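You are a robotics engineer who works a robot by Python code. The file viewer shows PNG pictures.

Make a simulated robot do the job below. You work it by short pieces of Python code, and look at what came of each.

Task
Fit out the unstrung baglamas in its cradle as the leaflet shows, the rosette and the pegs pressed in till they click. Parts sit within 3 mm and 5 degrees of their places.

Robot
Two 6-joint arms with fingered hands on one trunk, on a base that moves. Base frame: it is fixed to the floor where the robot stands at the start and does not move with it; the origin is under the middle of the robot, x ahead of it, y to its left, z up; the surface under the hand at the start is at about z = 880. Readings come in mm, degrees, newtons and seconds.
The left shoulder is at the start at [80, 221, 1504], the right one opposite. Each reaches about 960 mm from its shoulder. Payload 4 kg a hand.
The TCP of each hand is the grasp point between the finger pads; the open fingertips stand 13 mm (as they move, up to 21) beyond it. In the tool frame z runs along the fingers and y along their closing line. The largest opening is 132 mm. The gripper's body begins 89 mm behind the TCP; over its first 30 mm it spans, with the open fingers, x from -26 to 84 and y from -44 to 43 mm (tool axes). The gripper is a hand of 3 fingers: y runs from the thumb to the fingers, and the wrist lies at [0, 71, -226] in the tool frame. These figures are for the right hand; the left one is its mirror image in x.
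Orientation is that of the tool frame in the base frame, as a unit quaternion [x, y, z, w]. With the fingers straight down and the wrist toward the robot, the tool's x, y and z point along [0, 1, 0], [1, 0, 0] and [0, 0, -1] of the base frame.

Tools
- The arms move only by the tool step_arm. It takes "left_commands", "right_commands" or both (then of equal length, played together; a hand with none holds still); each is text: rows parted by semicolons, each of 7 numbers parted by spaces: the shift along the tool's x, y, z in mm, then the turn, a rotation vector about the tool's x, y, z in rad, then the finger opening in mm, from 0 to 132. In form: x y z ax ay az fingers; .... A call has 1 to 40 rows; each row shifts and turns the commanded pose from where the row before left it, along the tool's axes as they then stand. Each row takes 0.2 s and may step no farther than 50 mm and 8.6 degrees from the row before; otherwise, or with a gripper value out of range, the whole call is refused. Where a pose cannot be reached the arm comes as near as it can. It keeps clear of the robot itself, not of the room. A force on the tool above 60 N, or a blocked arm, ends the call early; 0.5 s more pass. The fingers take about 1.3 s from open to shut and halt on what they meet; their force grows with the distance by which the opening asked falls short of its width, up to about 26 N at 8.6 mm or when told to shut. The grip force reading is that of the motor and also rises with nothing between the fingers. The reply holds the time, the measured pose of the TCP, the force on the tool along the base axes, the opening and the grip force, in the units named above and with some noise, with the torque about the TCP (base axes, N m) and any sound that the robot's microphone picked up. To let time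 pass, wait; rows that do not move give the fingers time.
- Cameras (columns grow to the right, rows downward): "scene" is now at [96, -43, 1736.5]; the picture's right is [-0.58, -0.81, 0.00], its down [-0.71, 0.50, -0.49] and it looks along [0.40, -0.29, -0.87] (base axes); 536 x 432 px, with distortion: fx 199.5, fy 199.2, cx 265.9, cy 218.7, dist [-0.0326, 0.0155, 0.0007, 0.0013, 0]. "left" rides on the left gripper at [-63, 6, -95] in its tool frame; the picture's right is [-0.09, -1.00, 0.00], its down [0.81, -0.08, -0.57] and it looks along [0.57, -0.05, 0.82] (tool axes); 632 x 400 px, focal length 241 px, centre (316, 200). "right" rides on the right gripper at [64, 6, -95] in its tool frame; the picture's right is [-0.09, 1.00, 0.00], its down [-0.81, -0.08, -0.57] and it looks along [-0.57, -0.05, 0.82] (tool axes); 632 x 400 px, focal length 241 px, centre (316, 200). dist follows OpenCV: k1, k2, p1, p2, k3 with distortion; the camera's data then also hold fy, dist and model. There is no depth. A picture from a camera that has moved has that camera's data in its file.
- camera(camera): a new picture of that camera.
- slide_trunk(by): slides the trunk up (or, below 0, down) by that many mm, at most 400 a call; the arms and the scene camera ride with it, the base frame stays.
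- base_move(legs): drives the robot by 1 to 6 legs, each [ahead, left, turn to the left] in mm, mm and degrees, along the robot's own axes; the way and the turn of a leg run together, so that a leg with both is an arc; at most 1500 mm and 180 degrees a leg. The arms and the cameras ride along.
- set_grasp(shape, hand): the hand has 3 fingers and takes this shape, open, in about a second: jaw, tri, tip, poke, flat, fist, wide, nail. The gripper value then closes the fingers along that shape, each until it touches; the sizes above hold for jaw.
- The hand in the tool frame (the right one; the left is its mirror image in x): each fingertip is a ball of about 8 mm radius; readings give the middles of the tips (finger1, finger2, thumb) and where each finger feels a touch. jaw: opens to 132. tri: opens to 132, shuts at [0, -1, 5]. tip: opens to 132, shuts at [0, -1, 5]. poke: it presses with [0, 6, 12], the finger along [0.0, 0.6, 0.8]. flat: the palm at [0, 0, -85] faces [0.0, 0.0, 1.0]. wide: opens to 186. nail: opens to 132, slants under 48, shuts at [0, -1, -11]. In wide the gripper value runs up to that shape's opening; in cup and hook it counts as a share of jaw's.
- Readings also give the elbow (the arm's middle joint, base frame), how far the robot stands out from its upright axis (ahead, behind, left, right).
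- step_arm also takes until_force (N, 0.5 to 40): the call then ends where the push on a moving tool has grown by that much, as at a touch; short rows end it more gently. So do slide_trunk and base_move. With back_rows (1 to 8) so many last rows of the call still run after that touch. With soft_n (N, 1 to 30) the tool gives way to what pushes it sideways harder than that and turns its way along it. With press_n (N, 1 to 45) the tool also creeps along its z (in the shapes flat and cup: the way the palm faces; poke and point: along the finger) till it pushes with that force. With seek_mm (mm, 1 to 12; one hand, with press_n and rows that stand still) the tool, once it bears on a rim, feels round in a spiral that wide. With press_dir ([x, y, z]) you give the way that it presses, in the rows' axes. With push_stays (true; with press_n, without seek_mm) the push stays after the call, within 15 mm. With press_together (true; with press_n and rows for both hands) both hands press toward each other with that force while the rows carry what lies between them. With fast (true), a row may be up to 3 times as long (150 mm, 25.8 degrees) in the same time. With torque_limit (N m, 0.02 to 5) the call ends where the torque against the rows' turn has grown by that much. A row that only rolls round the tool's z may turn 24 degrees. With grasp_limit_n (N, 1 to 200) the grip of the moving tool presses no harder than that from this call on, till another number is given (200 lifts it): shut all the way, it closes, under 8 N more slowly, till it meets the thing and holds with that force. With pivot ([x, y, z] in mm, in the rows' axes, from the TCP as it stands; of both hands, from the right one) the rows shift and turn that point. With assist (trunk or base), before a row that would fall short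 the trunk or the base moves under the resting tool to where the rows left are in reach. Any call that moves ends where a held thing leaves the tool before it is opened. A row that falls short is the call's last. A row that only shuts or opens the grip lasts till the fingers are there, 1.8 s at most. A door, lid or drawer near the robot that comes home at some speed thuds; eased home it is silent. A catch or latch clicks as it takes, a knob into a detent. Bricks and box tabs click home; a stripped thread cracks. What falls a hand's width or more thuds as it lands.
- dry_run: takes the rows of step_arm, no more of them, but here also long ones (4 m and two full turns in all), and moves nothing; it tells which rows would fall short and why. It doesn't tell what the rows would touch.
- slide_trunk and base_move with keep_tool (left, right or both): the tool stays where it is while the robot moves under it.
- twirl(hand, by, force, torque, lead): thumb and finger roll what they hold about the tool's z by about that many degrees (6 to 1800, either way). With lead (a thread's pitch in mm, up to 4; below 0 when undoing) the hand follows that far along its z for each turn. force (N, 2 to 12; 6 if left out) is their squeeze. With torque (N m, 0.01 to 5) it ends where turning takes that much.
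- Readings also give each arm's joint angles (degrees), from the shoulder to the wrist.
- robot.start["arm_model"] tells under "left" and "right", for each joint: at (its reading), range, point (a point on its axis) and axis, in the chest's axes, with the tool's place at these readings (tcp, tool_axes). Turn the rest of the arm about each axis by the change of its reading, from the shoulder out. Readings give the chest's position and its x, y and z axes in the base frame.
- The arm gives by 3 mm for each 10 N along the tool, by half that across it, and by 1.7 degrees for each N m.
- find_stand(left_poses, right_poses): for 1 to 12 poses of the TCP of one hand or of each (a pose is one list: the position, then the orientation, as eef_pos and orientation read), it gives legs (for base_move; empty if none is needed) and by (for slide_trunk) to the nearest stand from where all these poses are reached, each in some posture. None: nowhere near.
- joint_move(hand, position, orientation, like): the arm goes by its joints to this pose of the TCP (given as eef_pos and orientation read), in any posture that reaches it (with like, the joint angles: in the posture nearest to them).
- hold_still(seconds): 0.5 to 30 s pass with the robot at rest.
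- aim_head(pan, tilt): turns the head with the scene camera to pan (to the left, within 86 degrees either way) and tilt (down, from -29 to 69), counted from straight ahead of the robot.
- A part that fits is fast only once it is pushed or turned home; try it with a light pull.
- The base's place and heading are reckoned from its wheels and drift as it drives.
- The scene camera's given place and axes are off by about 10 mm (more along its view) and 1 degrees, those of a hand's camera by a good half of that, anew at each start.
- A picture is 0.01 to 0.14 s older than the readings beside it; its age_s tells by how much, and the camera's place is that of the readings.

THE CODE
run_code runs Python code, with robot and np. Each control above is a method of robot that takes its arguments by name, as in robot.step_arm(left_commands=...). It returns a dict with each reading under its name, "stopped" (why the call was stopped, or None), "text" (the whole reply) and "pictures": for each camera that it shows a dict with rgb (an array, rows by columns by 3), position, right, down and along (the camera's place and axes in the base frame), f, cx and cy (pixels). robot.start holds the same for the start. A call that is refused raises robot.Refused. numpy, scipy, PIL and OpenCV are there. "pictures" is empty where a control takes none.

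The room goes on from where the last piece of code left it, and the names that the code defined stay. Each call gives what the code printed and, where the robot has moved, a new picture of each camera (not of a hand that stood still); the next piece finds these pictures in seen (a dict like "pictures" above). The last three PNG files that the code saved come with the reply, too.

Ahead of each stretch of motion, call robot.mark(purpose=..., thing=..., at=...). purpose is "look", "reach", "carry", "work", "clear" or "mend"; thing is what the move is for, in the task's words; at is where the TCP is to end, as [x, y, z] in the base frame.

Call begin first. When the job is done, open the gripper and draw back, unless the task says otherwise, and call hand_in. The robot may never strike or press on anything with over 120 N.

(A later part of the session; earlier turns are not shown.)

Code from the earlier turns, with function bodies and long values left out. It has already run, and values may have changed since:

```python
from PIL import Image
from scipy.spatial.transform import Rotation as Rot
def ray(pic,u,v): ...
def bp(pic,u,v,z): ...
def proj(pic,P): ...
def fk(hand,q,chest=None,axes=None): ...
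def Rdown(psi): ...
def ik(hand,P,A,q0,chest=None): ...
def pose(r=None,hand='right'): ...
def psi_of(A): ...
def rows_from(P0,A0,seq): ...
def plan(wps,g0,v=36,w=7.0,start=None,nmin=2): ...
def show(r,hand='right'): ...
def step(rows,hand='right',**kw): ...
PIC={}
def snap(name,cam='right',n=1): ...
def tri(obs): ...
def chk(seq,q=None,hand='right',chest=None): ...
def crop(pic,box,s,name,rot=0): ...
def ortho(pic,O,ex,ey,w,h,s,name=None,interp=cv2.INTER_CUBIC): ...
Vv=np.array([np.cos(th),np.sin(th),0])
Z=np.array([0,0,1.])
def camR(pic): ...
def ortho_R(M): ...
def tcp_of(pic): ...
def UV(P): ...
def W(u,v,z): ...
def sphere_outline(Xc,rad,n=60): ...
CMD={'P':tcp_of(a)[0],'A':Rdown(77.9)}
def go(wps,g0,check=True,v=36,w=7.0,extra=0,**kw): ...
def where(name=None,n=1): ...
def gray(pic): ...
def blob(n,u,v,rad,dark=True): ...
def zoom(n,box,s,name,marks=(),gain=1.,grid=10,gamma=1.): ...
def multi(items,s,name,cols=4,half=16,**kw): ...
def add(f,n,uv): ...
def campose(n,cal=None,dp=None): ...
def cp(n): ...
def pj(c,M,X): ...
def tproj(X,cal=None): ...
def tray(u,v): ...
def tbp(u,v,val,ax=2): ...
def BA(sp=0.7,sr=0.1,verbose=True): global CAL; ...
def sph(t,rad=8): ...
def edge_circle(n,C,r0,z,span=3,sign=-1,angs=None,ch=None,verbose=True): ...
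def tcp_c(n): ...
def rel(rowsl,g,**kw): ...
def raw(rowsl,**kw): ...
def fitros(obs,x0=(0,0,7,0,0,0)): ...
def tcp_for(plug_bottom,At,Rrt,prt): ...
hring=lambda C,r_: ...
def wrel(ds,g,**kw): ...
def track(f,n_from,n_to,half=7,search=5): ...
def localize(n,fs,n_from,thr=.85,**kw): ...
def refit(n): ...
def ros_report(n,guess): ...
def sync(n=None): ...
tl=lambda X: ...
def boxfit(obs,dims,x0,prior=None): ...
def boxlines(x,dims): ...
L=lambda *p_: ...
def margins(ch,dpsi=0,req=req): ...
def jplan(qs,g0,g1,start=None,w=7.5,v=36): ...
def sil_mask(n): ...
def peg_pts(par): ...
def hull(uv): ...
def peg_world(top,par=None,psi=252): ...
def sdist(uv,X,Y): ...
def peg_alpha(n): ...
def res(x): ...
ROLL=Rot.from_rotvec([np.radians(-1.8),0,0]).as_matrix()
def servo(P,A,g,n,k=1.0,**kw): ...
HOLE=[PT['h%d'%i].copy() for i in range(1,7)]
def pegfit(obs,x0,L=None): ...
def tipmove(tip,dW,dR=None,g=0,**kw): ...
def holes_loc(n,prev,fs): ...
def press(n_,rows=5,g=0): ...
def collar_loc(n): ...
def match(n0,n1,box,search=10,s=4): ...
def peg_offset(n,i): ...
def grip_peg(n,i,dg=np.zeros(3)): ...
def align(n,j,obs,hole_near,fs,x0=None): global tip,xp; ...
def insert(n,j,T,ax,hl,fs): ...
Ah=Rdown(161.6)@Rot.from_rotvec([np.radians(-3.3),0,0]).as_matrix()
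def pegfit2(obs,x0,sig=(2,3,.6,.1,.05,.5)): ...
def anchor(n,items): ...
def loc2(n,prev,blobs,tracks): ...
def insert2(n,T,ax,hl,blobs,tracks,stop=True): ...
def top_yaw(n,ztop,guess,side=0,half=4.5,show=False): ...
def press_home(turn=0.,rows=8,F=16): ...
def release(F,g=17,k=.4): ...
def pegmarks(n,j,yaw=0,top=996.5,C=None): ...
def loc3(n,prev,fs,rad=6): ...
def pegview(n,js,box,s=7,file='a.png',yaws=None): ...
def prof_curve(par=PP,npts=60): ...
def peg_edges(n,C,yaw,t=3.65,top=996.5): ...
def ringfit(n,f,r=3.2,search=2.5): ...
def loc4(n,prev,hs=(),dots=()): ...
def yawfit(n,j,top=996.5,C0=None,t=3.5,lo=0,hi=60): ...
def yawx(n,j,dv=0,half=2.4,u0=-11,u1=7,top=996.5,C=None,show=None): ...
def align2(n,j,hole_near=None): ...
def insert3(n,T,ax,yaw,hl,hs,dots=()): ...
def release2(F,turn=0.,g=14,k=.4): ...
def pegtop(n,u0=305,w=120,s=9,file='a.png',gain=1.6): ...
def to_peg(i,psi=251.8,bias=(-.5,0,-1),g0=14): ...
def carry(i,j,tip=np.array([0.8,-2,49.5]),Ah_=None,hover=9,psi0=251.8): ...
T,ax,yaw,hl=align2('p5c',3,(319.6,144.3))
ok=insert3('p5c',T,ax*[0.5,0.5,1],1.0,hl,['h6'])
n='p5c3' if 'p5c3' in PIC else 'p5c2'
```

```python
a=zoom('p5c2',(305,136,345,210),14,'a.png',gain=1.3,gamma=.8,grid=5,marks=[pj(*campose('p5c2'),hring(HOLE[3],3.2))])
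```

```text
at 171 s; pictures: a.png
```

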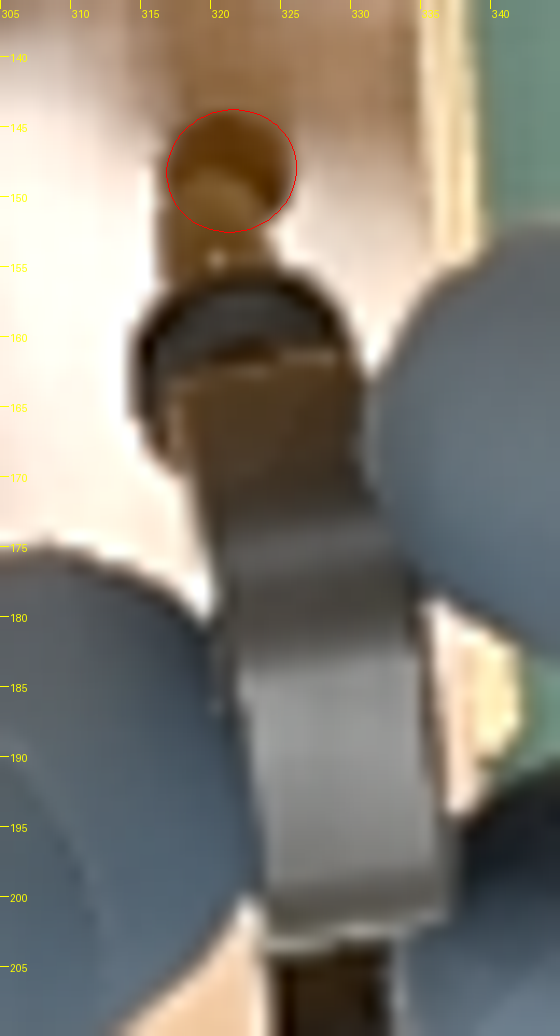

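```python
xp,tip=pegfit2([(330.1,202.2),(323.8,162.0),(322.1,155.6),(320.0,148.5),(328.2,183.1)],np.array([.3,0,1.0,0.07,0,0.]),sig=(2,3,.15,.1,.05,.5))
T,ax,yaw,hl=align2('p5c2',3,(321.3,144.0))
e=UV(hl-T); print(e)
r=wrel([(e[0]*.3,e[1]*.3,1.5),(e[0]*.6,e[1]*.6,0),(0,0,0),(0,0,0)],0)
where('p5d',6); loc4('p5d','p5c2',['h6'])
a=zoom('p5d',(305,136,345,210),14,'a.png',gain=1.3,gamma=.8,grid=5,marks=[pj(*campose('p5d'),hring(HOLE[3],3.2))])
```

```text
top [0.42 0.42 0.95] rot [ 4.61 -0.19 -1.77] tip [ 0.19 -3.62 50.99] res [ 0.  -0.7  0.4  1.2 -0.3 -0.8  0.1  0.4 -0.2 -0.2]
hole seen [378.25 585.33 962.7 ]
tip [375.48 586.6  962.84] axis [ -1.11   1.47 -99.98] yaw 0.6 hole map [378.36 585.48 962.7 ]
[ 2.83 -1.19 -0.14]
t 172.3 P [ 441.8 -542.5 1015.3] psi 160.9 z [ -5.9   2.7 -99.8] F [0.0, -0.4, -0.4] T [0.04, 0.0, -0.05] w 8.5 gf 6.6 stop None
   q [45.1, 8.0, 0.0, 93.1, 16.6, -68.5, 152.7] tips [[11.6, 11.3, 5.3], [-11.1, 10.5, 4.1], [-0.1, -9.5, 1.8]]
   extra {'left_mean force': [-0.26, 0.0, -0.11], 'right_mean force': [-0.18, -0.16, 0.32], 'right_touch': [[11.1, 3.6, 3.9], [-7.9, 4.5, 4.1], [-0.2, -3.5, 3.3]], "right joints allow a turn about the tool's z of": [10.0, -90.0]}
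cam-TCP [ 441.76 -542.26 1013.66] UV [ 379.21  587.71 1013.66] psi 160.72 z [ -5.87   2.79 -99.79] | cmd-err [ 0.46 -1.89 -1.47]
h6 [313.4  95.4] 1.43; p5d dp [-0.46 -2.52  0.16] res px [0.3 0. ]
tcp [ 378.75  585.19 1013.82] psi 160.7
at 172 s; pictures: scene, a.png
```

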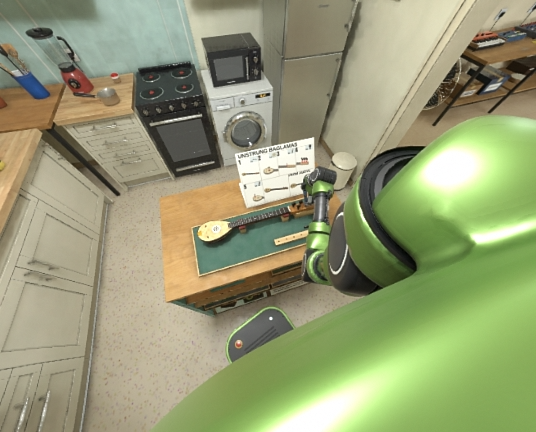

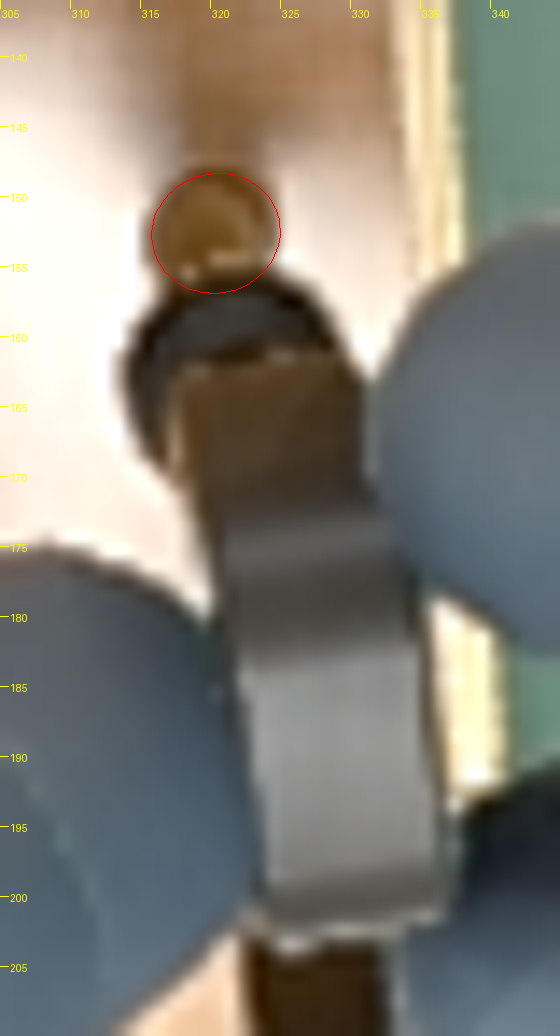

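```python
robot.mark(purpose='work',thing='peg',at=list(CMD['P']-[0,0,18]))
r=wrel([(0,-.3,-1.5),(0,0,-2),(0,0,-2.5),(0,0,-3),(0,0,-2.5)],0,until_force=5)
where('p5e',6); loc4('p5e','p5d',['h6']); P,A=tcp_c('p5e'); print('tip',UV(P+A@tip))
a=zoom('p5e',(265,115,375,235),8,'a.png',gain=1.3,gamma=.8,grid=10)
```

```text
t 174.3 P [ 441.5 -541.9 1005.9] psi 160.9 z [ -6.    2.9 -99.8] F [0.9, 0.5, -0.3] T [0.0, 0.01, 0.0] w 8.7 gf 10.2 stop stopped in row 5 (right hand): the force on the tool changed by as much as was asked; the commanded pose now lies on the row's line, as far along as the tool got
   q [45.1, 7.7, 0.0, 92.1, 16.7, -67.2, 152.3] tips [[11.5, 9.5, 3.6], [-11.2, 10.0, 4.7], [-0.1, -9.5, 1.8]]
   extra {'right_touch': [[10.9, 3.7, 3.8], [-8.3, 4.4, 4.9], [-0.2, -2.7, 3.6]], "right joints allow a turn about the tool's z of": [10.0, -90.0], 'stopped in row 5 (right hand)': "the force on the tool changed by as much as was asked; the commanded pose now lies on the row's line, as far along as the tool got"}
cam-TCP [ 440.82 -540.64 1003.83] UV [ 377.96  586.32 1003.83] psi 160.74 z [ -5.89   2.9  -99.78] | cmd-err [-0.19 -0.37  0.  ]
h6 [311.5  97.4] 1.36; p5e dp [-0.38 -2.61  0.13] res px [0.3 0. ]
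tcp [ 377.59  583.71 1003.95] psi 160.7
tip [377.37 583.96 952.84]
at 174 s; pictures: scene, right, a.png
```

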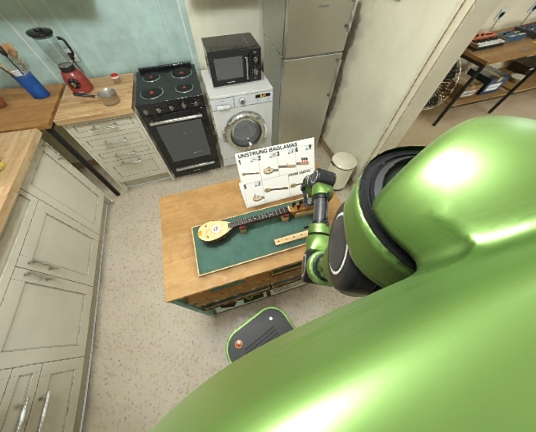

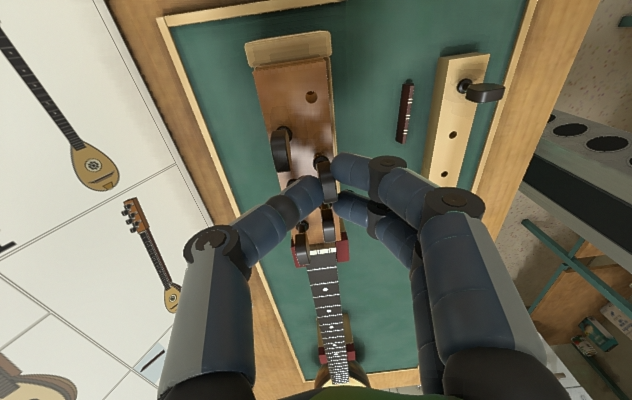

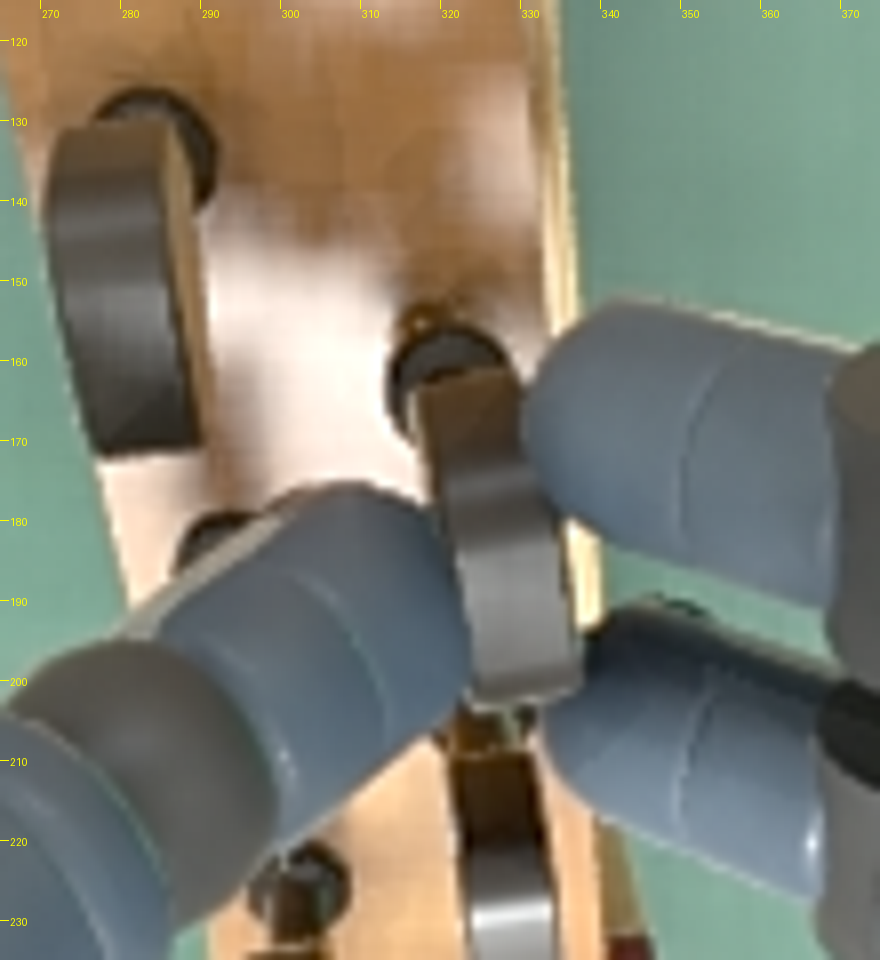

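```python
r=press_home(-3.5)
where('p5f',6); loc4('p5f','p5e',['h6'])
ms=[]
for j in (4,3):
    b=yawfit('p5f',j); ms+=peg_edges('p5f',HOLE[j]+b[2]*Vv,b[1],b[3])
zoom('p5f',(255,115,375,250),8,'a.png',gain=1.4,gamma=.8,marks=ms)
```

```text
t 176.0 P [ 442.3 -542.7  998.8] psi 157.1 z [ -5.4   2.7 -99.8] F [1.2, 2.5, 14.9] T [-0.01, 0.04, -0.02] w 9.7 gf 22.3 stop None
   q [44.5, 7.6, 0.0, 90.6, 14.4, -64.4, 156.2] tips [[11.5, 9.5, 3.6], [-11.6, 6.1, 3.1], [0.4, -6.3, 0.5]]
   extra {'left_mean force': [-0.06, 0.11, -0.28], 'right_mean force': [1.54, 1.21, 10.67], 'right_touch': [[9.8, 6.1, 2.8], [-7.2, 5.0, 2.3], [2.3, -0.6, 1.7]], "right joints allow a turn about the tool's z of": [10.0, -100.0]}
HEARD None
cam-TCP [ 441.8  -541.38  997.77] UV [378.37 587.47 997.77] psi 157.05 z [ -5.46   2.56 -99.82] | cmd-err [ 0.78 -1.11 -6.06]
h6 [311.   99.9] 1.27; p5f dp [-1.05 -2.02  0.22] res px [0.2 0.1]
tcp [377.32 585.45 997.99] psi 157.0
peg 4 yaw -3.5 dv 0.6 score 1.531 near [-3.5, -3.0]
peg 3 yaw 14.0 dv -2.4 score 1.459 near [14.0]
at 176 s; pictures: scene, right, a.png
```

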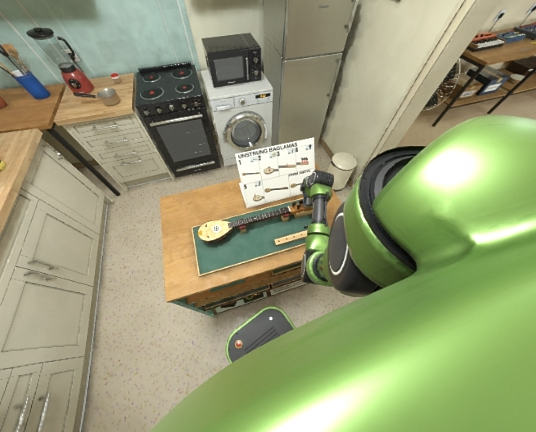

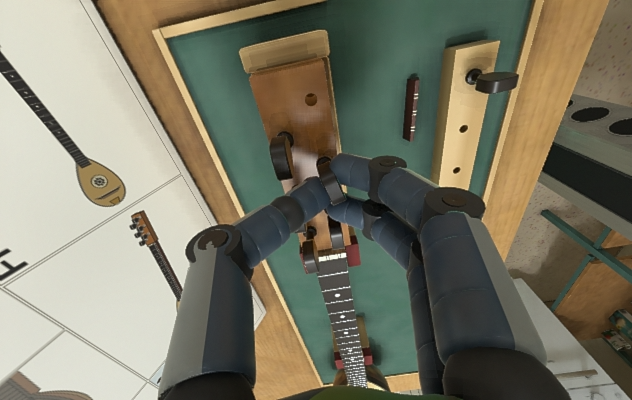

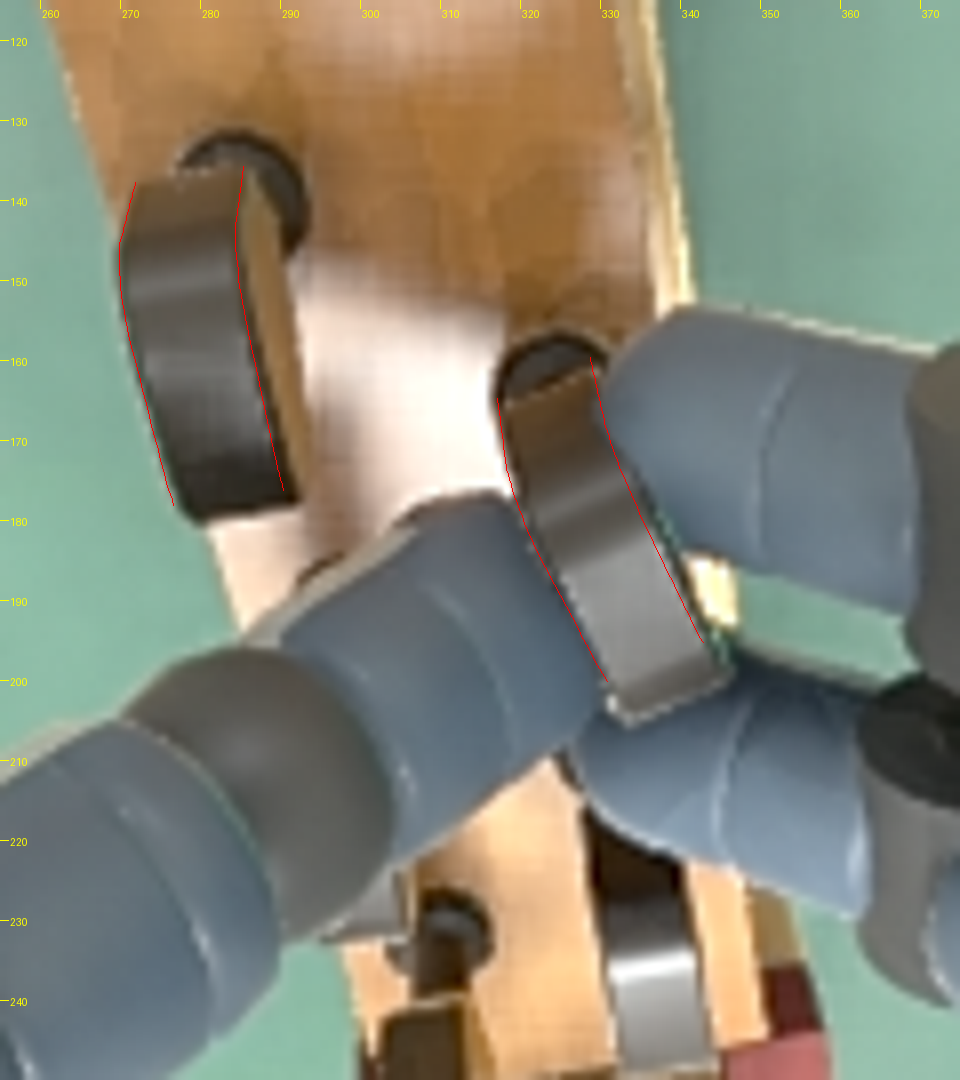

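```python
robot.mark(purpose='mend',thing='peg',at=list(CMD['P']-[0,0,8]))
up=CMD['A'].T@Z*6.0
r=step(f'{up[0]:.2f} {up[1]:.2f} {up[2]:.2f} 0 0 0 0; 0 0 0 0 0 0 17; 0 0 0 0 0 0 17; 0 0 0 0 0 0 17; 0 0 0 0 0 0 17')
where('p5g',8); loc4('p5g','p5f',['h6'])
P,A=tcp_of(PIC['p5g']); CMD['P']=np.r_[CMD['P'][:2],P[2]]
ms=[]
for top in (996.5,):
    ms+=[hull(pj(*campose('p5g'),p)) for p in peg_world(np.r_[HOLE[3][:2],top],psi=162+16)]
    ms+=[hull(pj(*campose('p5g'),p)) for p in peg_world(np.r_[HOLE[4][:2],top],psi=162-1)]
a=zoom('p5g',(265,120,365,240),7,None,gain=1.4,gamma=.8);b=zoom('p5g',(265,120,365,240),7,None,gain=1.4,gamma=.8,marks=ms)
im=Image.new('RGB',(a.width*2,a.height)); im.paste(a,(0,0)); im.paste(b,(a.width,0)); im.save('a.png')
```

```text
t 177.9 P [ 438.6 -542.6  997.3] psi 157.1 z [ -5.7   3.2 -99.8] F [2.5, 1.6, 0.9] T [-0.04, 0.02, -0.05] w 16.3 gf 0.1 stop None
   q [44.8, 7.2, 0.0, 91.1, 14.5, -64.9, 156.0] tips [[12.5, 12.9, 4.0], [-11.7, 12.5, 3.4], [-0.1, -9.5, 0.0]]
   extra {'left_mean force': [0.21, -0.12, 0.04], 'right_mean force': [1.91, 1.69, 0.61], 'right_touch': [None, [-4.8, 8.5, 3.6], [2.4, -3.0, 2.2]], "right joints allow a turn about the tool's z of": [10.0, -100.0]}
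cam-TCP [ 438.7  -541.22  996.41] UV [379.16 584.48 996.41] psi 157.16 z [ -5.77   3.1  -99.79] | cmd-err [-2.31 -0.94 -7.41]
h6 [307.9 101.8] 1.30; p5g dp [-1.38 -0.9   0.31] res px [0.1 0.1]
tcp [377.79 583.58 996.72] psi 157.2
at 178 s; pictures: scene, right, a.png
```

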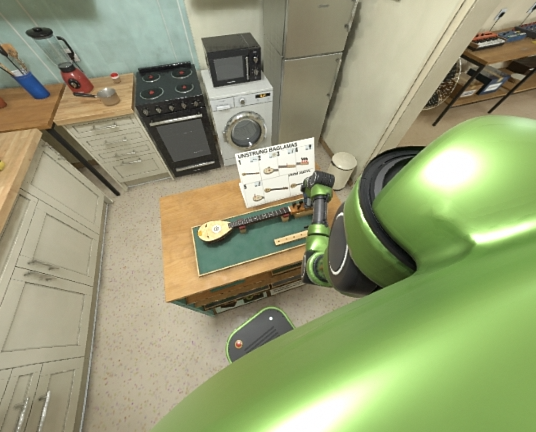

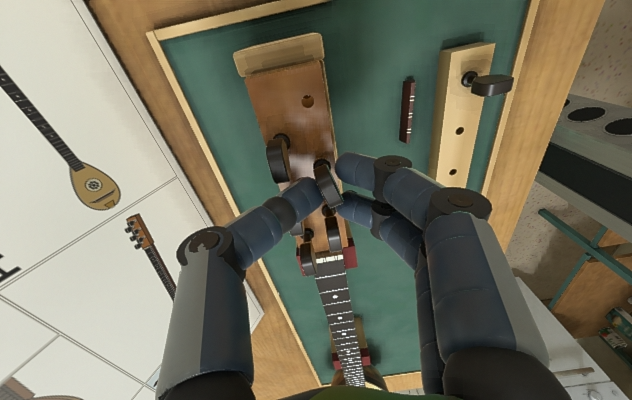

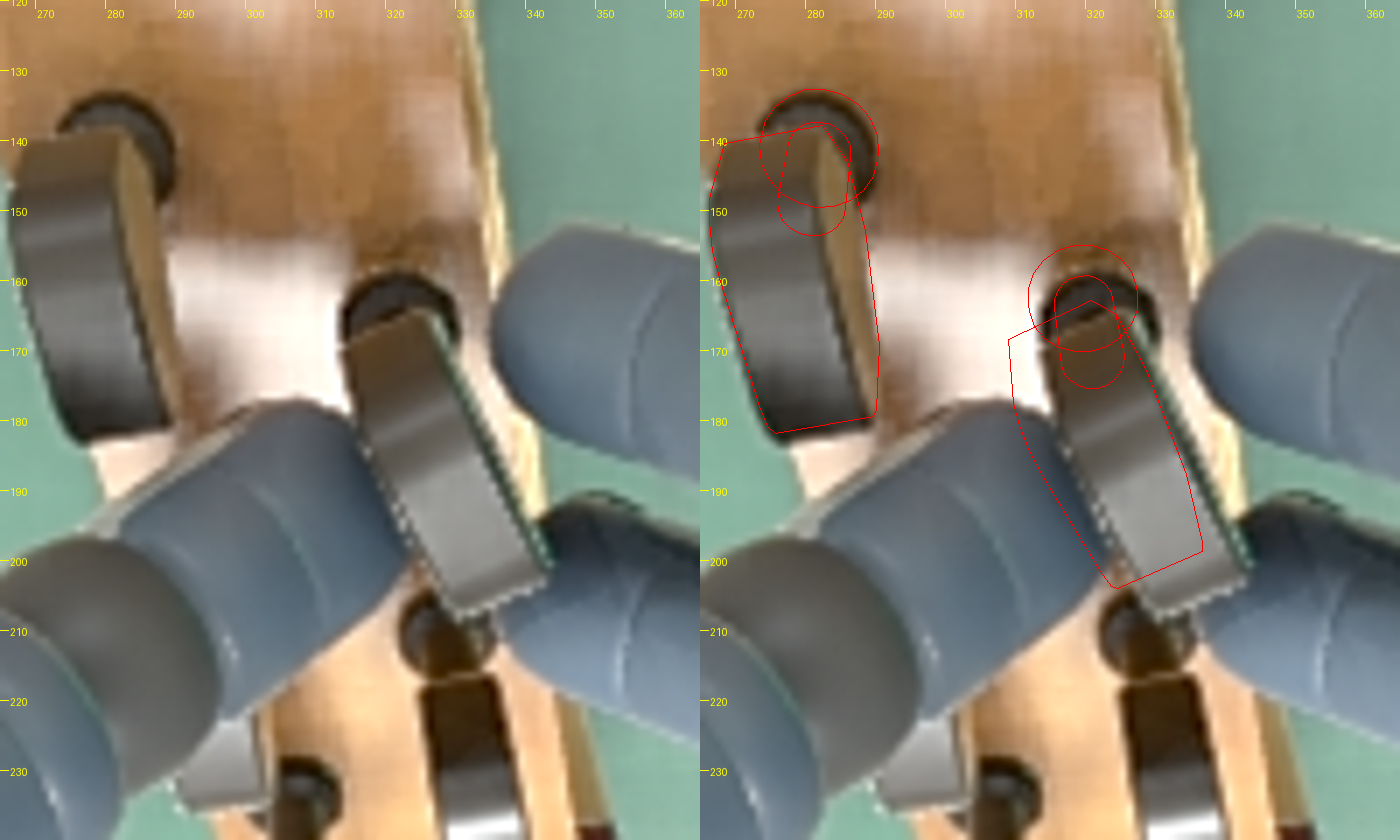

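```python
r=wrel([(0,1.5,.8),(0,1.0,1.2),(0,0,.5),(0,0,0),(0,0,0)],22)
where('p5h',8); loc4('p5h','p5g',['h6'])
ms=[]
ms+=[hull(pj(*campose('p5h'),p)) for p in peg_world(np.r_[HOLE[3][:2],1001.5],psi=162+20)]
a=zoom('p5h',(265,120,365,240),7,None,gain=1.4,gamma=.8);b=zoom('p5h',(265,120,365,240),7,None,gain=1.4,gamma=.8,marks=ms)
im=Image.new('RGB',(a.width*2,a.height)); im.paste(a,(0,0)); im.paste(b,(a.width,0)); im.save('a.png')
```

```text
t 179.5 P [ 442.8 -542.9  999.9] psi 157.2 z [ -5.7   3.2 -99.8] F [0.6, 0.6, -0.1] T [-0.02, 0.02, 0.04] w 22.6 gf 0.1 stop None
   q [44.6, 7.7, 0.0, 90.9, 14.4, -65.1, 156.2] tips [[12.0, 19.0, 5.2], [-12.5, 18.5, 6.3], [-0.2, -22.4, 5.1]]
   extra {'left_mean force': [0.22, -0.05, 0.0], 'right_mean force': [0.19, 1.31, 0.0], 'right_touch': [None, None, [7.7, -23.8, 5.4]], "right joints allow a turn about the tool's z of": [10.0, -100.0]}
cam-TCP [ 443.36 -543.26  998.5 ] UV [379.66 589.54 998.5 ] psi 157.19 z [ -5.79   3.26 -99.78] | cmd-err [-0.03 -2.21 -0.41]
h6 [314. 100.] 1.37; p5h dp [-1.59 -2.37  0.4 ] res px [0.3 0.1]
tcp [378.07 587.17 998.9 ] psi 157.2
at 180 s; pictures: scene, right, a.png
```

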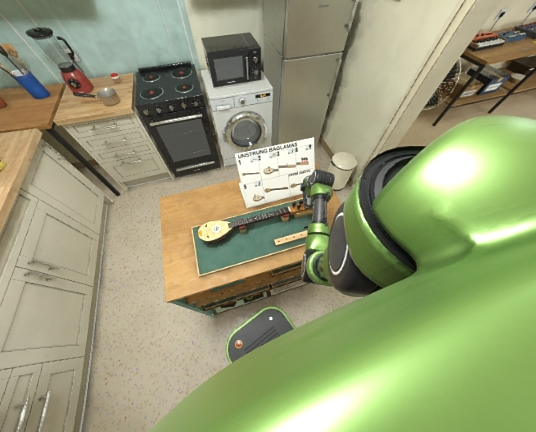

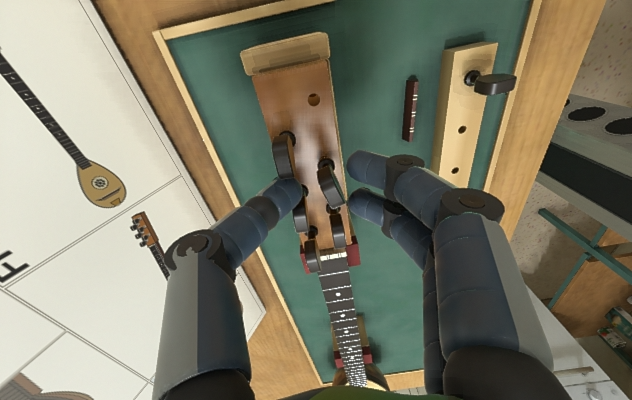

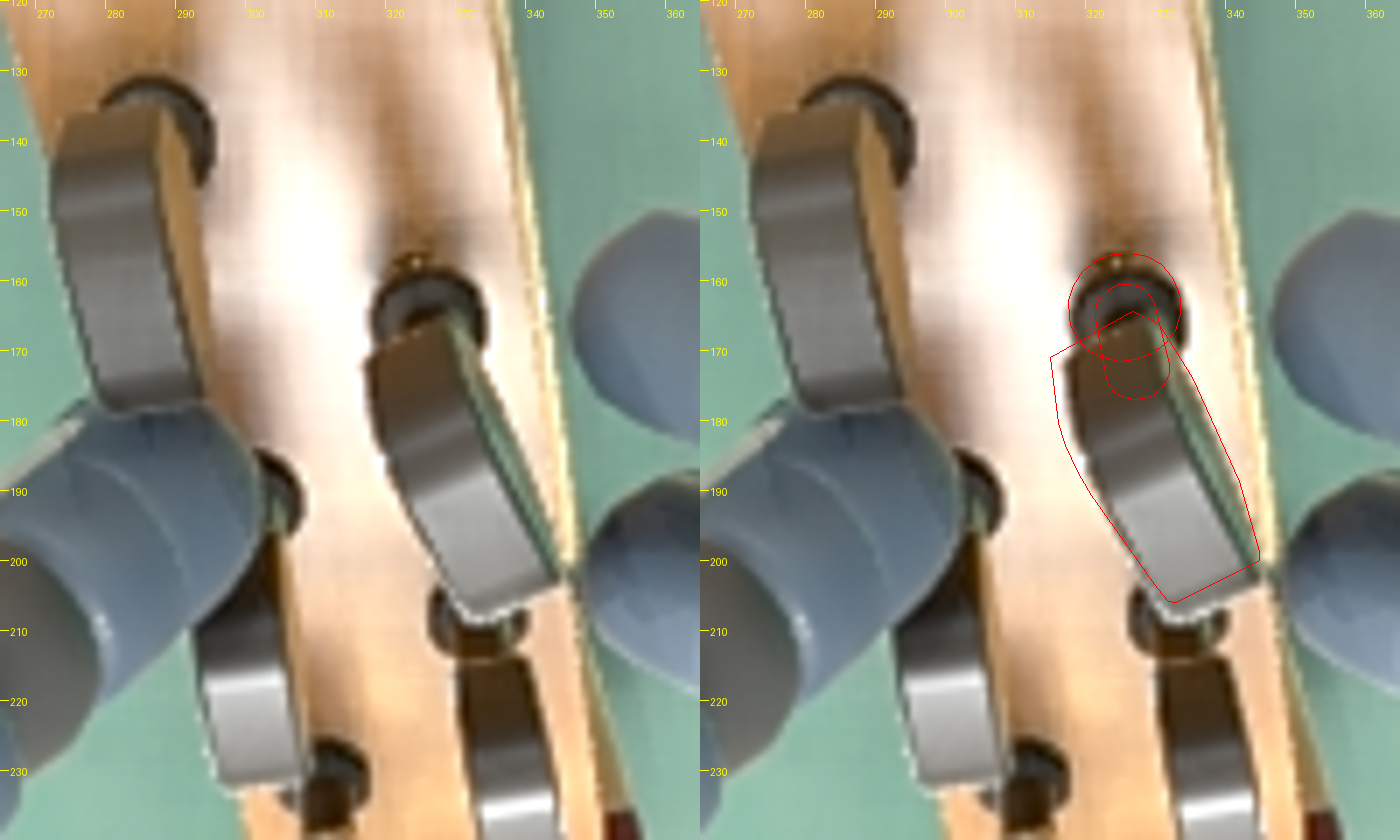

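```python
P0=CMD['P'].copy(); A0=CMD['A'].copy()
Rz=lambda d: Rot.from_rotvec(Z*np.radians(d)).as_matrix()
r=go([(P0+W(0,-.5,2.4),A0,18),(P0+W(.3,-.9,2.6),Rz(7)@A0,16),(P0+W(.5,-1.,2.6),Rz(14)@A0,14)],22,v=3,w=7.2,extra=3)
where('p5i',8); loc4('p5i','p5h',['h6'])
ms=[hull(pj(*campose('p5i'),p)) for p in peg_world(np.r_[HOLE[3][:2],1004],psi=162+17)]
a=zoom('p5i',(275,125,375,235),7,None,gain=1.4,gamma=.8);b=zoom('p5i',(275,125,375,235),7,None,gain=1.4,gamma=.8,marks=ms)
im=Image.new('RGB',(a.width*2,a.height)); im.paste(a,(0,0)); im.paste(b,(a.width,0)); im.save('a.png')
```

```text
min [ 43.9    7.77   0.    89.72  13.67 -69.58 140.97] max [ 45.56   8.75   0.    90.86  22.24 -64.82 156.98] end [ 45.56   8.75   0.    89.72  22.24 -69.58 140.97]
t 181.6 P [ 441.8 -543.8 1003.1] psi 171.0 z [ -6.4   1.9 -99.8] F [-1.1, 0.1, 0.3] T [0.01, 0.0, 0.02] w 13.1 gf 0.0 stop None
   q [46.3, 8.7, 0.0, 90.0, 22.9, -70.2, 140.6] tips [[12.2, 14.7, 4.8], [-11.8, 14.5, 5.8], [-0.3, -15.7, 3.6]]
   extra {'left_mean force': [0.23, 0.04, 0.23], 'right_mean force': [-0.53, -0.23, 0.58], 'right_touch': [None, None, [-7.6, -18.2, 7.1]], "right joints allow a turn about the tool's z of": [20.0, -80.0]}
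cam-TCP [ 440.47 -542.8   999.68] UV [380.12 586.64 999.68] psi 170.92 z [ -6.51   1.93 -99.77] | cmd-err [-1.82 -1.58 -1.84]
h6 [327.3  99.7] 1.28; p5i dp [-1.55 -1.08  0.47] res px [0.1 0.2]
tcp [ 378.57  585.56 1000.15] psi 170.9
at 182 s; pictures: scene, right, a.png
```

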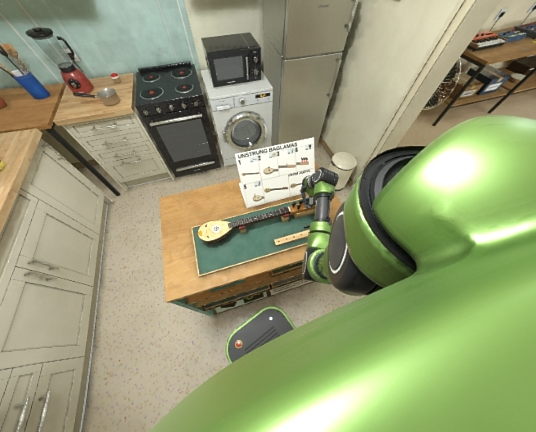

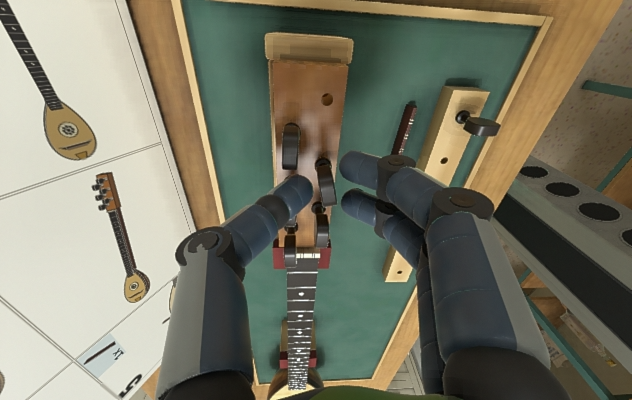

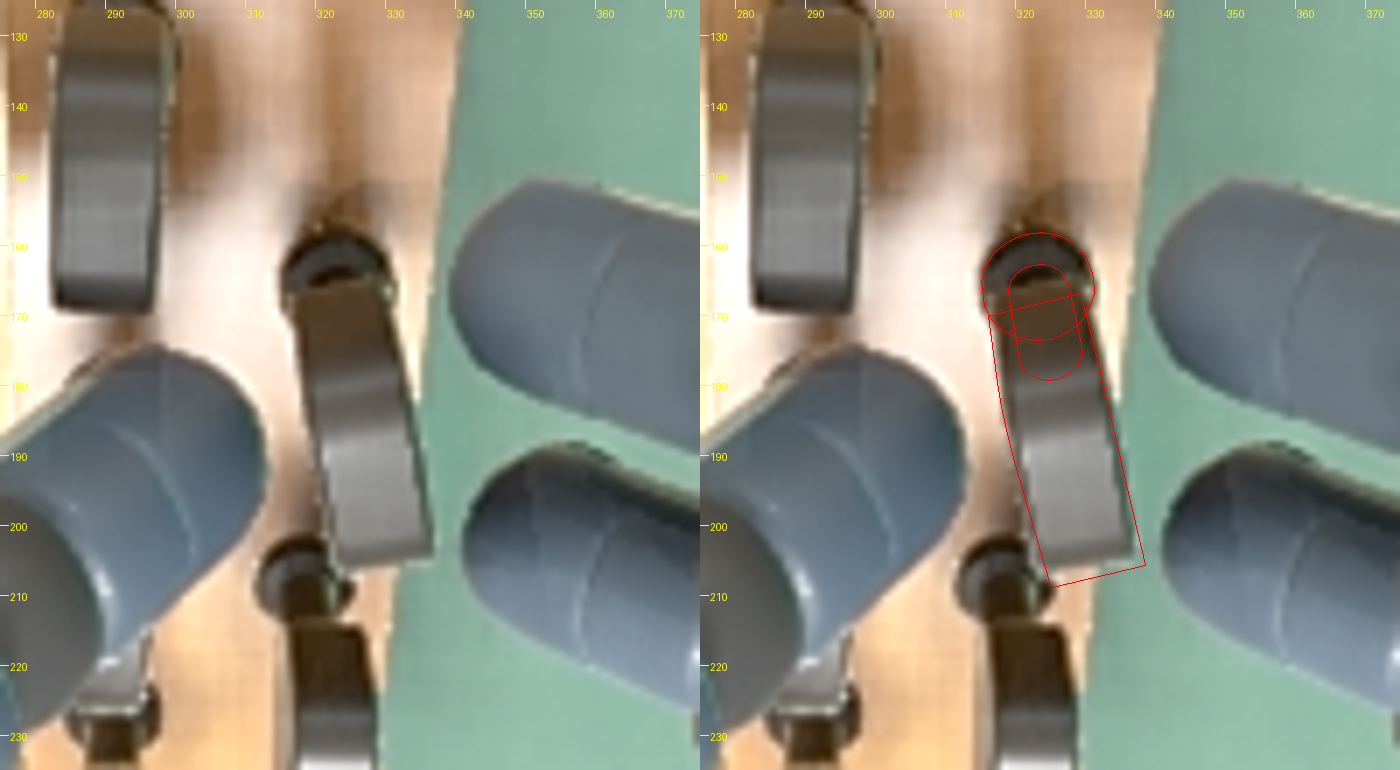

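```python
d=CMD['A'].T@W(.6,0,0)
r=raw([tuple(d)+(0,0,0,10),(0,0,0,0,0,0,7),(0,0,0,0,0,0,0),(0,0,0,0,0,0,0)],grasp_limit_n=11)
w=CMD['A'].T@Z*np.radians(-6)
r=raw([(0,0,0)+tuple(w)+(0,),(0,0,0)+tuple(w)+(0,),(0,0,0,0,0,0,0)],torque_limit=0.12)
where('p5j',8); loc4('p5j','p5i',['h6'])
ms=[hull(pj(*campose('p5j'),p)) for p in peg_world(np.r_[HOLE[3][:2],1003],psi=162)]
a=zoom('p5j',(265,125,365,245),7,None,gain=1.4,gamma=.8);b=zoom('p5j',(265,125,365,245),7,None,gain=1.4,gamma=.8,marks=ms)
im=Image.new('RGB',(a.width*2,a.height)); im.paste(a,(0,0)); im.paste(b,(a.width,0)); im.save('a.png')
```

```text
t 183.0 P [ 440.8 -545.6 1002.1] psi 171.0 z [ -6.4   1.9 -99.8] F [-0.3, 0.2, -0.2] T [0.0, 0.02, 0.0] w 8.5 gf 10.7 stop None
   q [46.4, 8.8, 0.0, 89.9, 22.9, -70.2, 140.4] tips [[12.4, 10.0, 4.5], [-12.2, 10.5, 5.4], [-0.2, -9.9, 2.3]]
   extra {'left_mean force': [-0.06, -0.11, -0.21], 'right_mean force': [-0.1, 0.39, -0.23], 'right_touch': [[9.8, 4.0, 4.0], [-10.5, 4.7, 3.8], [0.1, -4.4, 3.0]], "right joints allow a turn about the tool's z of": [20.0, -80.0]}
t 183.9 P [ 440.5 -545.5 1002.4] psi 159.1 z [ -5.7   2.6 -99.8] F [-0.4, 0.1, 0.7] T [0.03, 0.02, -0.01] w 7.7 gf 10.9 stop None
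   q [45.2, 7.6, 0.0, 91.4, 15.9, -65.8, 153.7] tips [[11.3, 9.3, 4.9], [-12.1, 9.8, 4.8], [-0.2, -9.9, 2.3]]
   extra {'right_touch': [[9.9, 3.8, 3.5], [-9.5, 4.4, 4.2], [0.5, -4.4, 3.4]], "right joints allow a turn about the tool's z of": [10.0, -90.0]}
cam-TCP [ 440.72 -544.51 1001.14] UV [ 381.67  587.41 1001.14] psi 159.05 z [ -5.46   2.63 -99.82] | cmd-err [-1.38 -2.72 -0.38]
h6 [312.5 102.4] 1.39; p5j dp [-1.95 -2.65  0.48] res px [0.3 0.1]
tcp [ 379.72  584.76 1001.62] psi 159.0
at 184 s; pictures: scene, right, a.png
```

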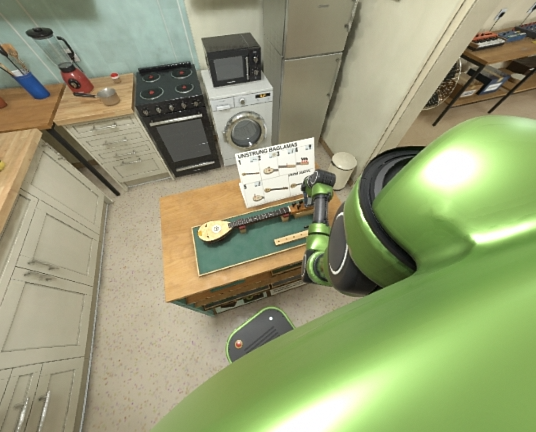

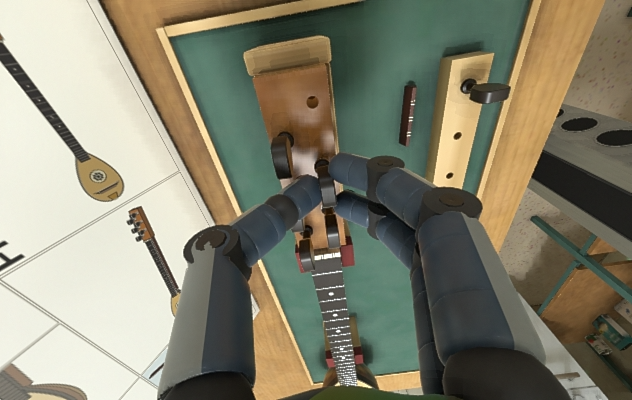

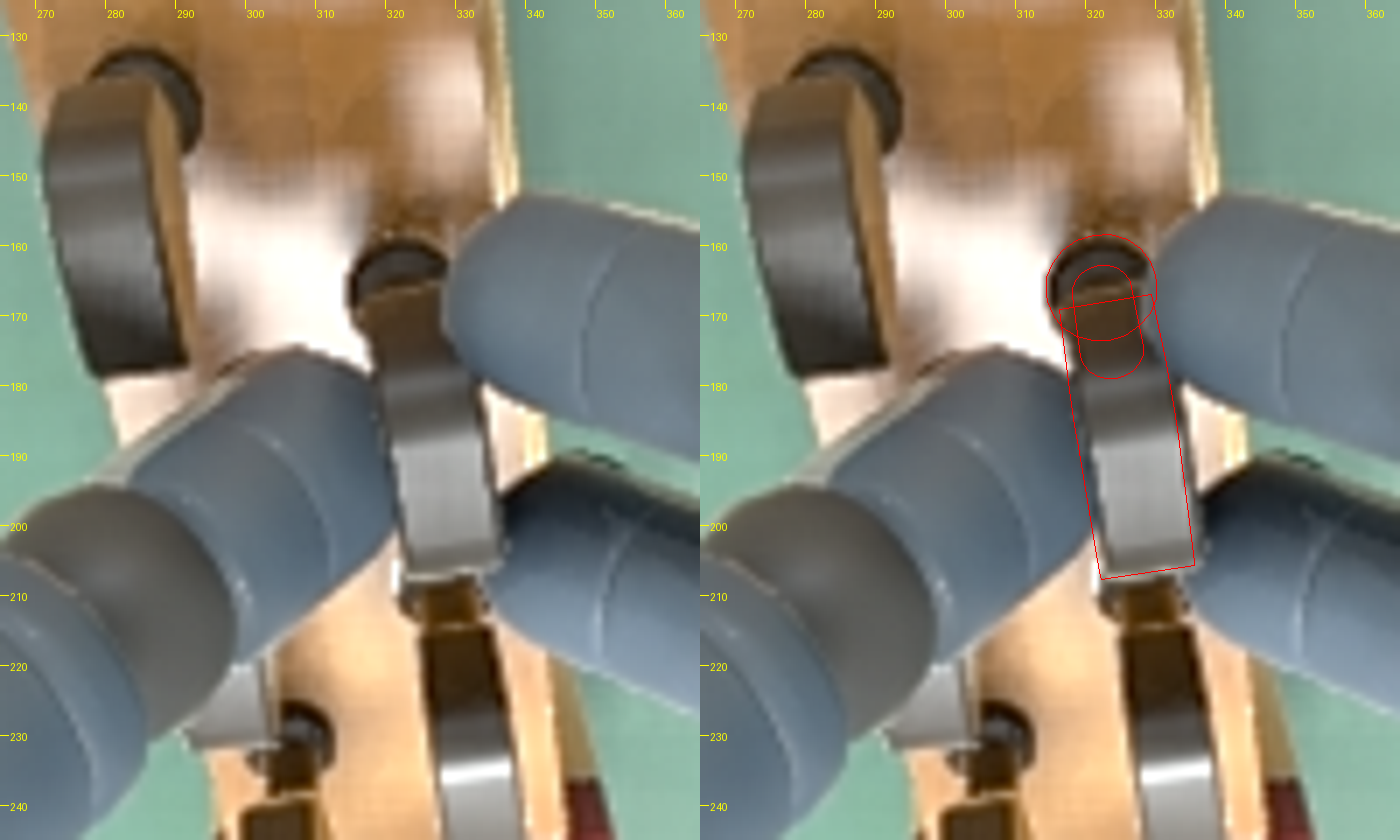

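```python
robot.mark(purpose='work',thing='peg',at=list(CMD['P']-[0,0,8]))
r=press_home(2.0)
where('p5k',8); loc4('p5k','p5j',['h6'])
ms=[]
for j in (4,3):
    b=yawfit('p5k',j); ms+=peg_edges('p5k',HOLE[j]+b[2]*Vv,b[1],b[3])
zoom('p5k',(255,115,375,250),8,'a.png',gain=1.4,gamma=.8,marks=ms)
```

```text
t 185.7 P [ 441.7 -544.9  993.6] psi 160.8 z [ -5.4   2.8 -99.8] F [0.0, 0.3, 16.4] T [0.01, 0.06, 0.0] w 8.8 gf 22.0 stop None
   q [45.4, 8.1, 0.0, 89.1, 17.4, -64.9, 151.2] tips [[12.4, 9.3, 3.4], [-12.1, 10.3, 3.8], [0.5, -9.2, 2.3]]
   extra {'left_mean force': [0.18, -0.08, 0.15], 'right_mean force': [-0.34, 0.2, 10.09], 'right_touch': [[9.1, 4.6, 3.7], [-10.2, 4.8, 3.5], [-0.5, -4.0, 1.8]], "right joints allow a turn about the tool's z of": [10.0, -100.0], 'heard': 'snap'}
HEARD snap
cam-TCP [ 441.7  -543.15  992.31] UV [380.07 587.93 992.31] psi 160.77 z [ -5.47   2.89 -99.81] | cmd-err [-0.4  -1.36 -9.21]
h6 [316.2 104.2] 1.27; p5k dp [-1.2  -2.51  0.37] res px [0.3 0.1]
tcp [378.88 585.42 992.68] psi 160.7
peg 4 yaw -3.5 dv 0.9 score 1.538 near [-3.5, -3.0]
peg 3 yaw 1.5 dv -0.5 score 1.328 near [1.0, 1.5, 2.0, 3.0, 3.5]
at 186 s; pictures: scene, right, a.png
```

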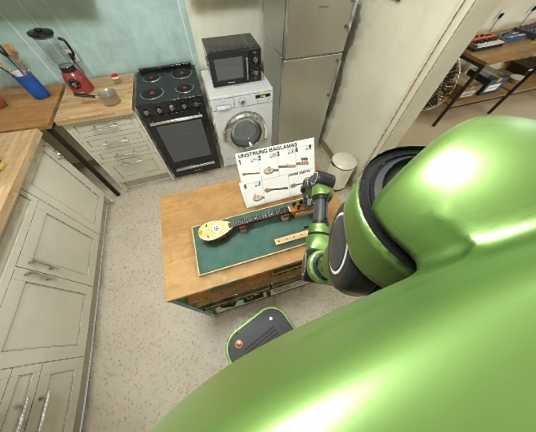

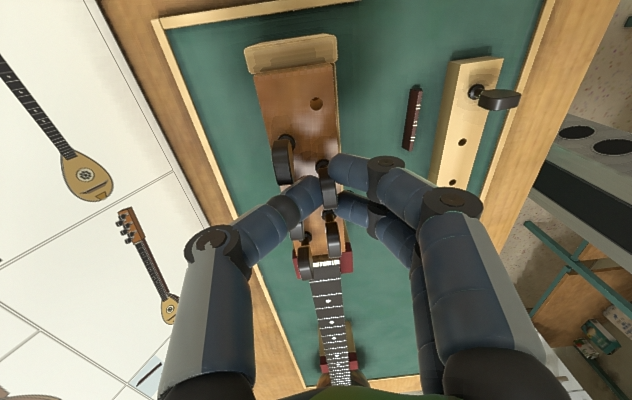

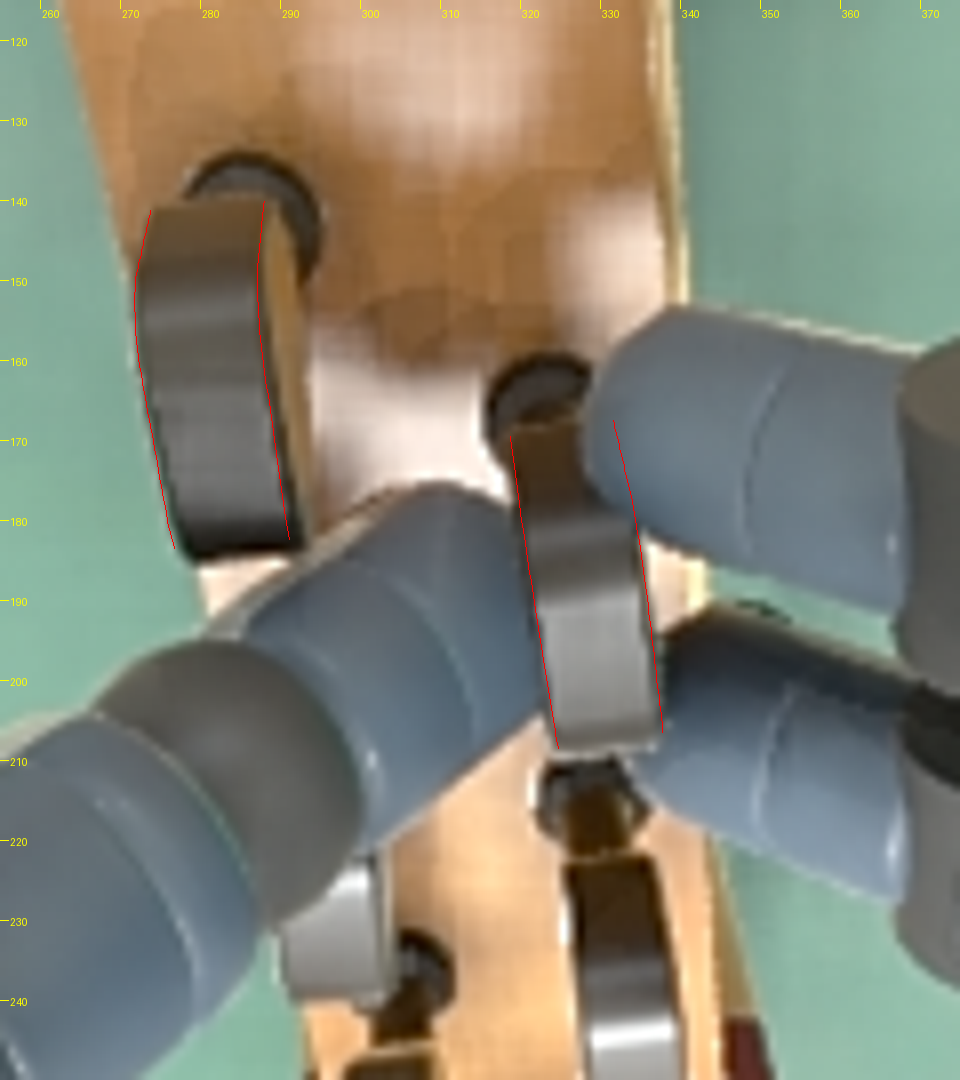

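```python
r=release2(16.4,0.,g=13)
print(r['right_touch'] if 'right_touch' in r else None)
r=wrel([(-.3,0,3),(0,0,6),(0,0,9),(0,0,8),(0,0,0)],13)
where('p5l',8); loc4('p5l','p5c',['h6'])
for j in (4,3,2,1): yawfit('p5l',j)
pegtop('p5l')
```

```text
t 187.4 P [ 440.4 -543.2  992.2] psi 161.1 z [ -5.7   2.8 -99.8] F [1.5, 0.6, 0.0] T [0.0, -0.02, 0.0] w 12.6 gf 0.1 stop None
   q [45.4, 7.6, 0.0, 89.9, 17.4, -65.0, 151.2] tips [[12.1, 11.1, 4.0], [-11.9, 12.3, 5.2], [-0.3, -12.5, 1.6]]
   extra {'left_mean force': [-0.09, -0.07, -0.08], 'right_mean force': [1.3, 0.55, 2.15], 'right_touch': [None, None, [3.0, -8.9, 1.2]], "right joints allow a turn about the tool's z of": [10.0, -90.0]}
after release [380.81 585.85 992.39] cmd [ 378.65  587.89 1001.51]
[None, None, [3.0, -8.9, 1.2]]
t 188.7 P [ 442.5 -544.3 1018.6] psi 161.0 z [ -5.7   2.8 -99.8] F [-0.8, 0.4, 0.8] T [0.01, 0.0, -0.02] w 12.3 gf 0.1 stop None
   q [45.3, 8.0, 0.0, 93.6, 16.7, -69.0, 152.7] tips [[12.1, 13.3, 5.0], [-12.0, 15.4, 4.9], [1.1, -13.8, 4.1]]
   extra {"right joints allow a turn about the tool's z of": [10.0, -90.0]}
cam-TCP [ 441.51 -542.13 1017.07] UV [ 379.16  587.43 1017.07] psi 160.88 z [ -5.44   2.64 -99.82] | cmd-err [ 0.62  0.08 -1.32]
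h6 [314.8  93.6] 1.42; p5l dp [-0.63 -1.62  0.17] res px [0.2 0. ]
tcp [ 378.54  585.81 1017.24] psi 160.9
peg 4 yaw -2.5 dv 0.7 score 1.670 near [-3.0, -2.5, -2.0, -1.5, -1.0, -0.5]
peg 3 yaw 0.0 dv -0.1 score 1.908 near [-1.0, -0.5, 0.0, 3.5, 4.0]
peg 2 yaw 13.5 dv 1.5 score 0.709 near [11.0, 11.5, 12.0, 12.5, 13.0, 13.5, 14.0]
peg 1 yaw 2.0 dv -0.8 score 1.968 near [1.5, 2.0, 2.5]
at 189 s; pictures: scene, right, a.png
```

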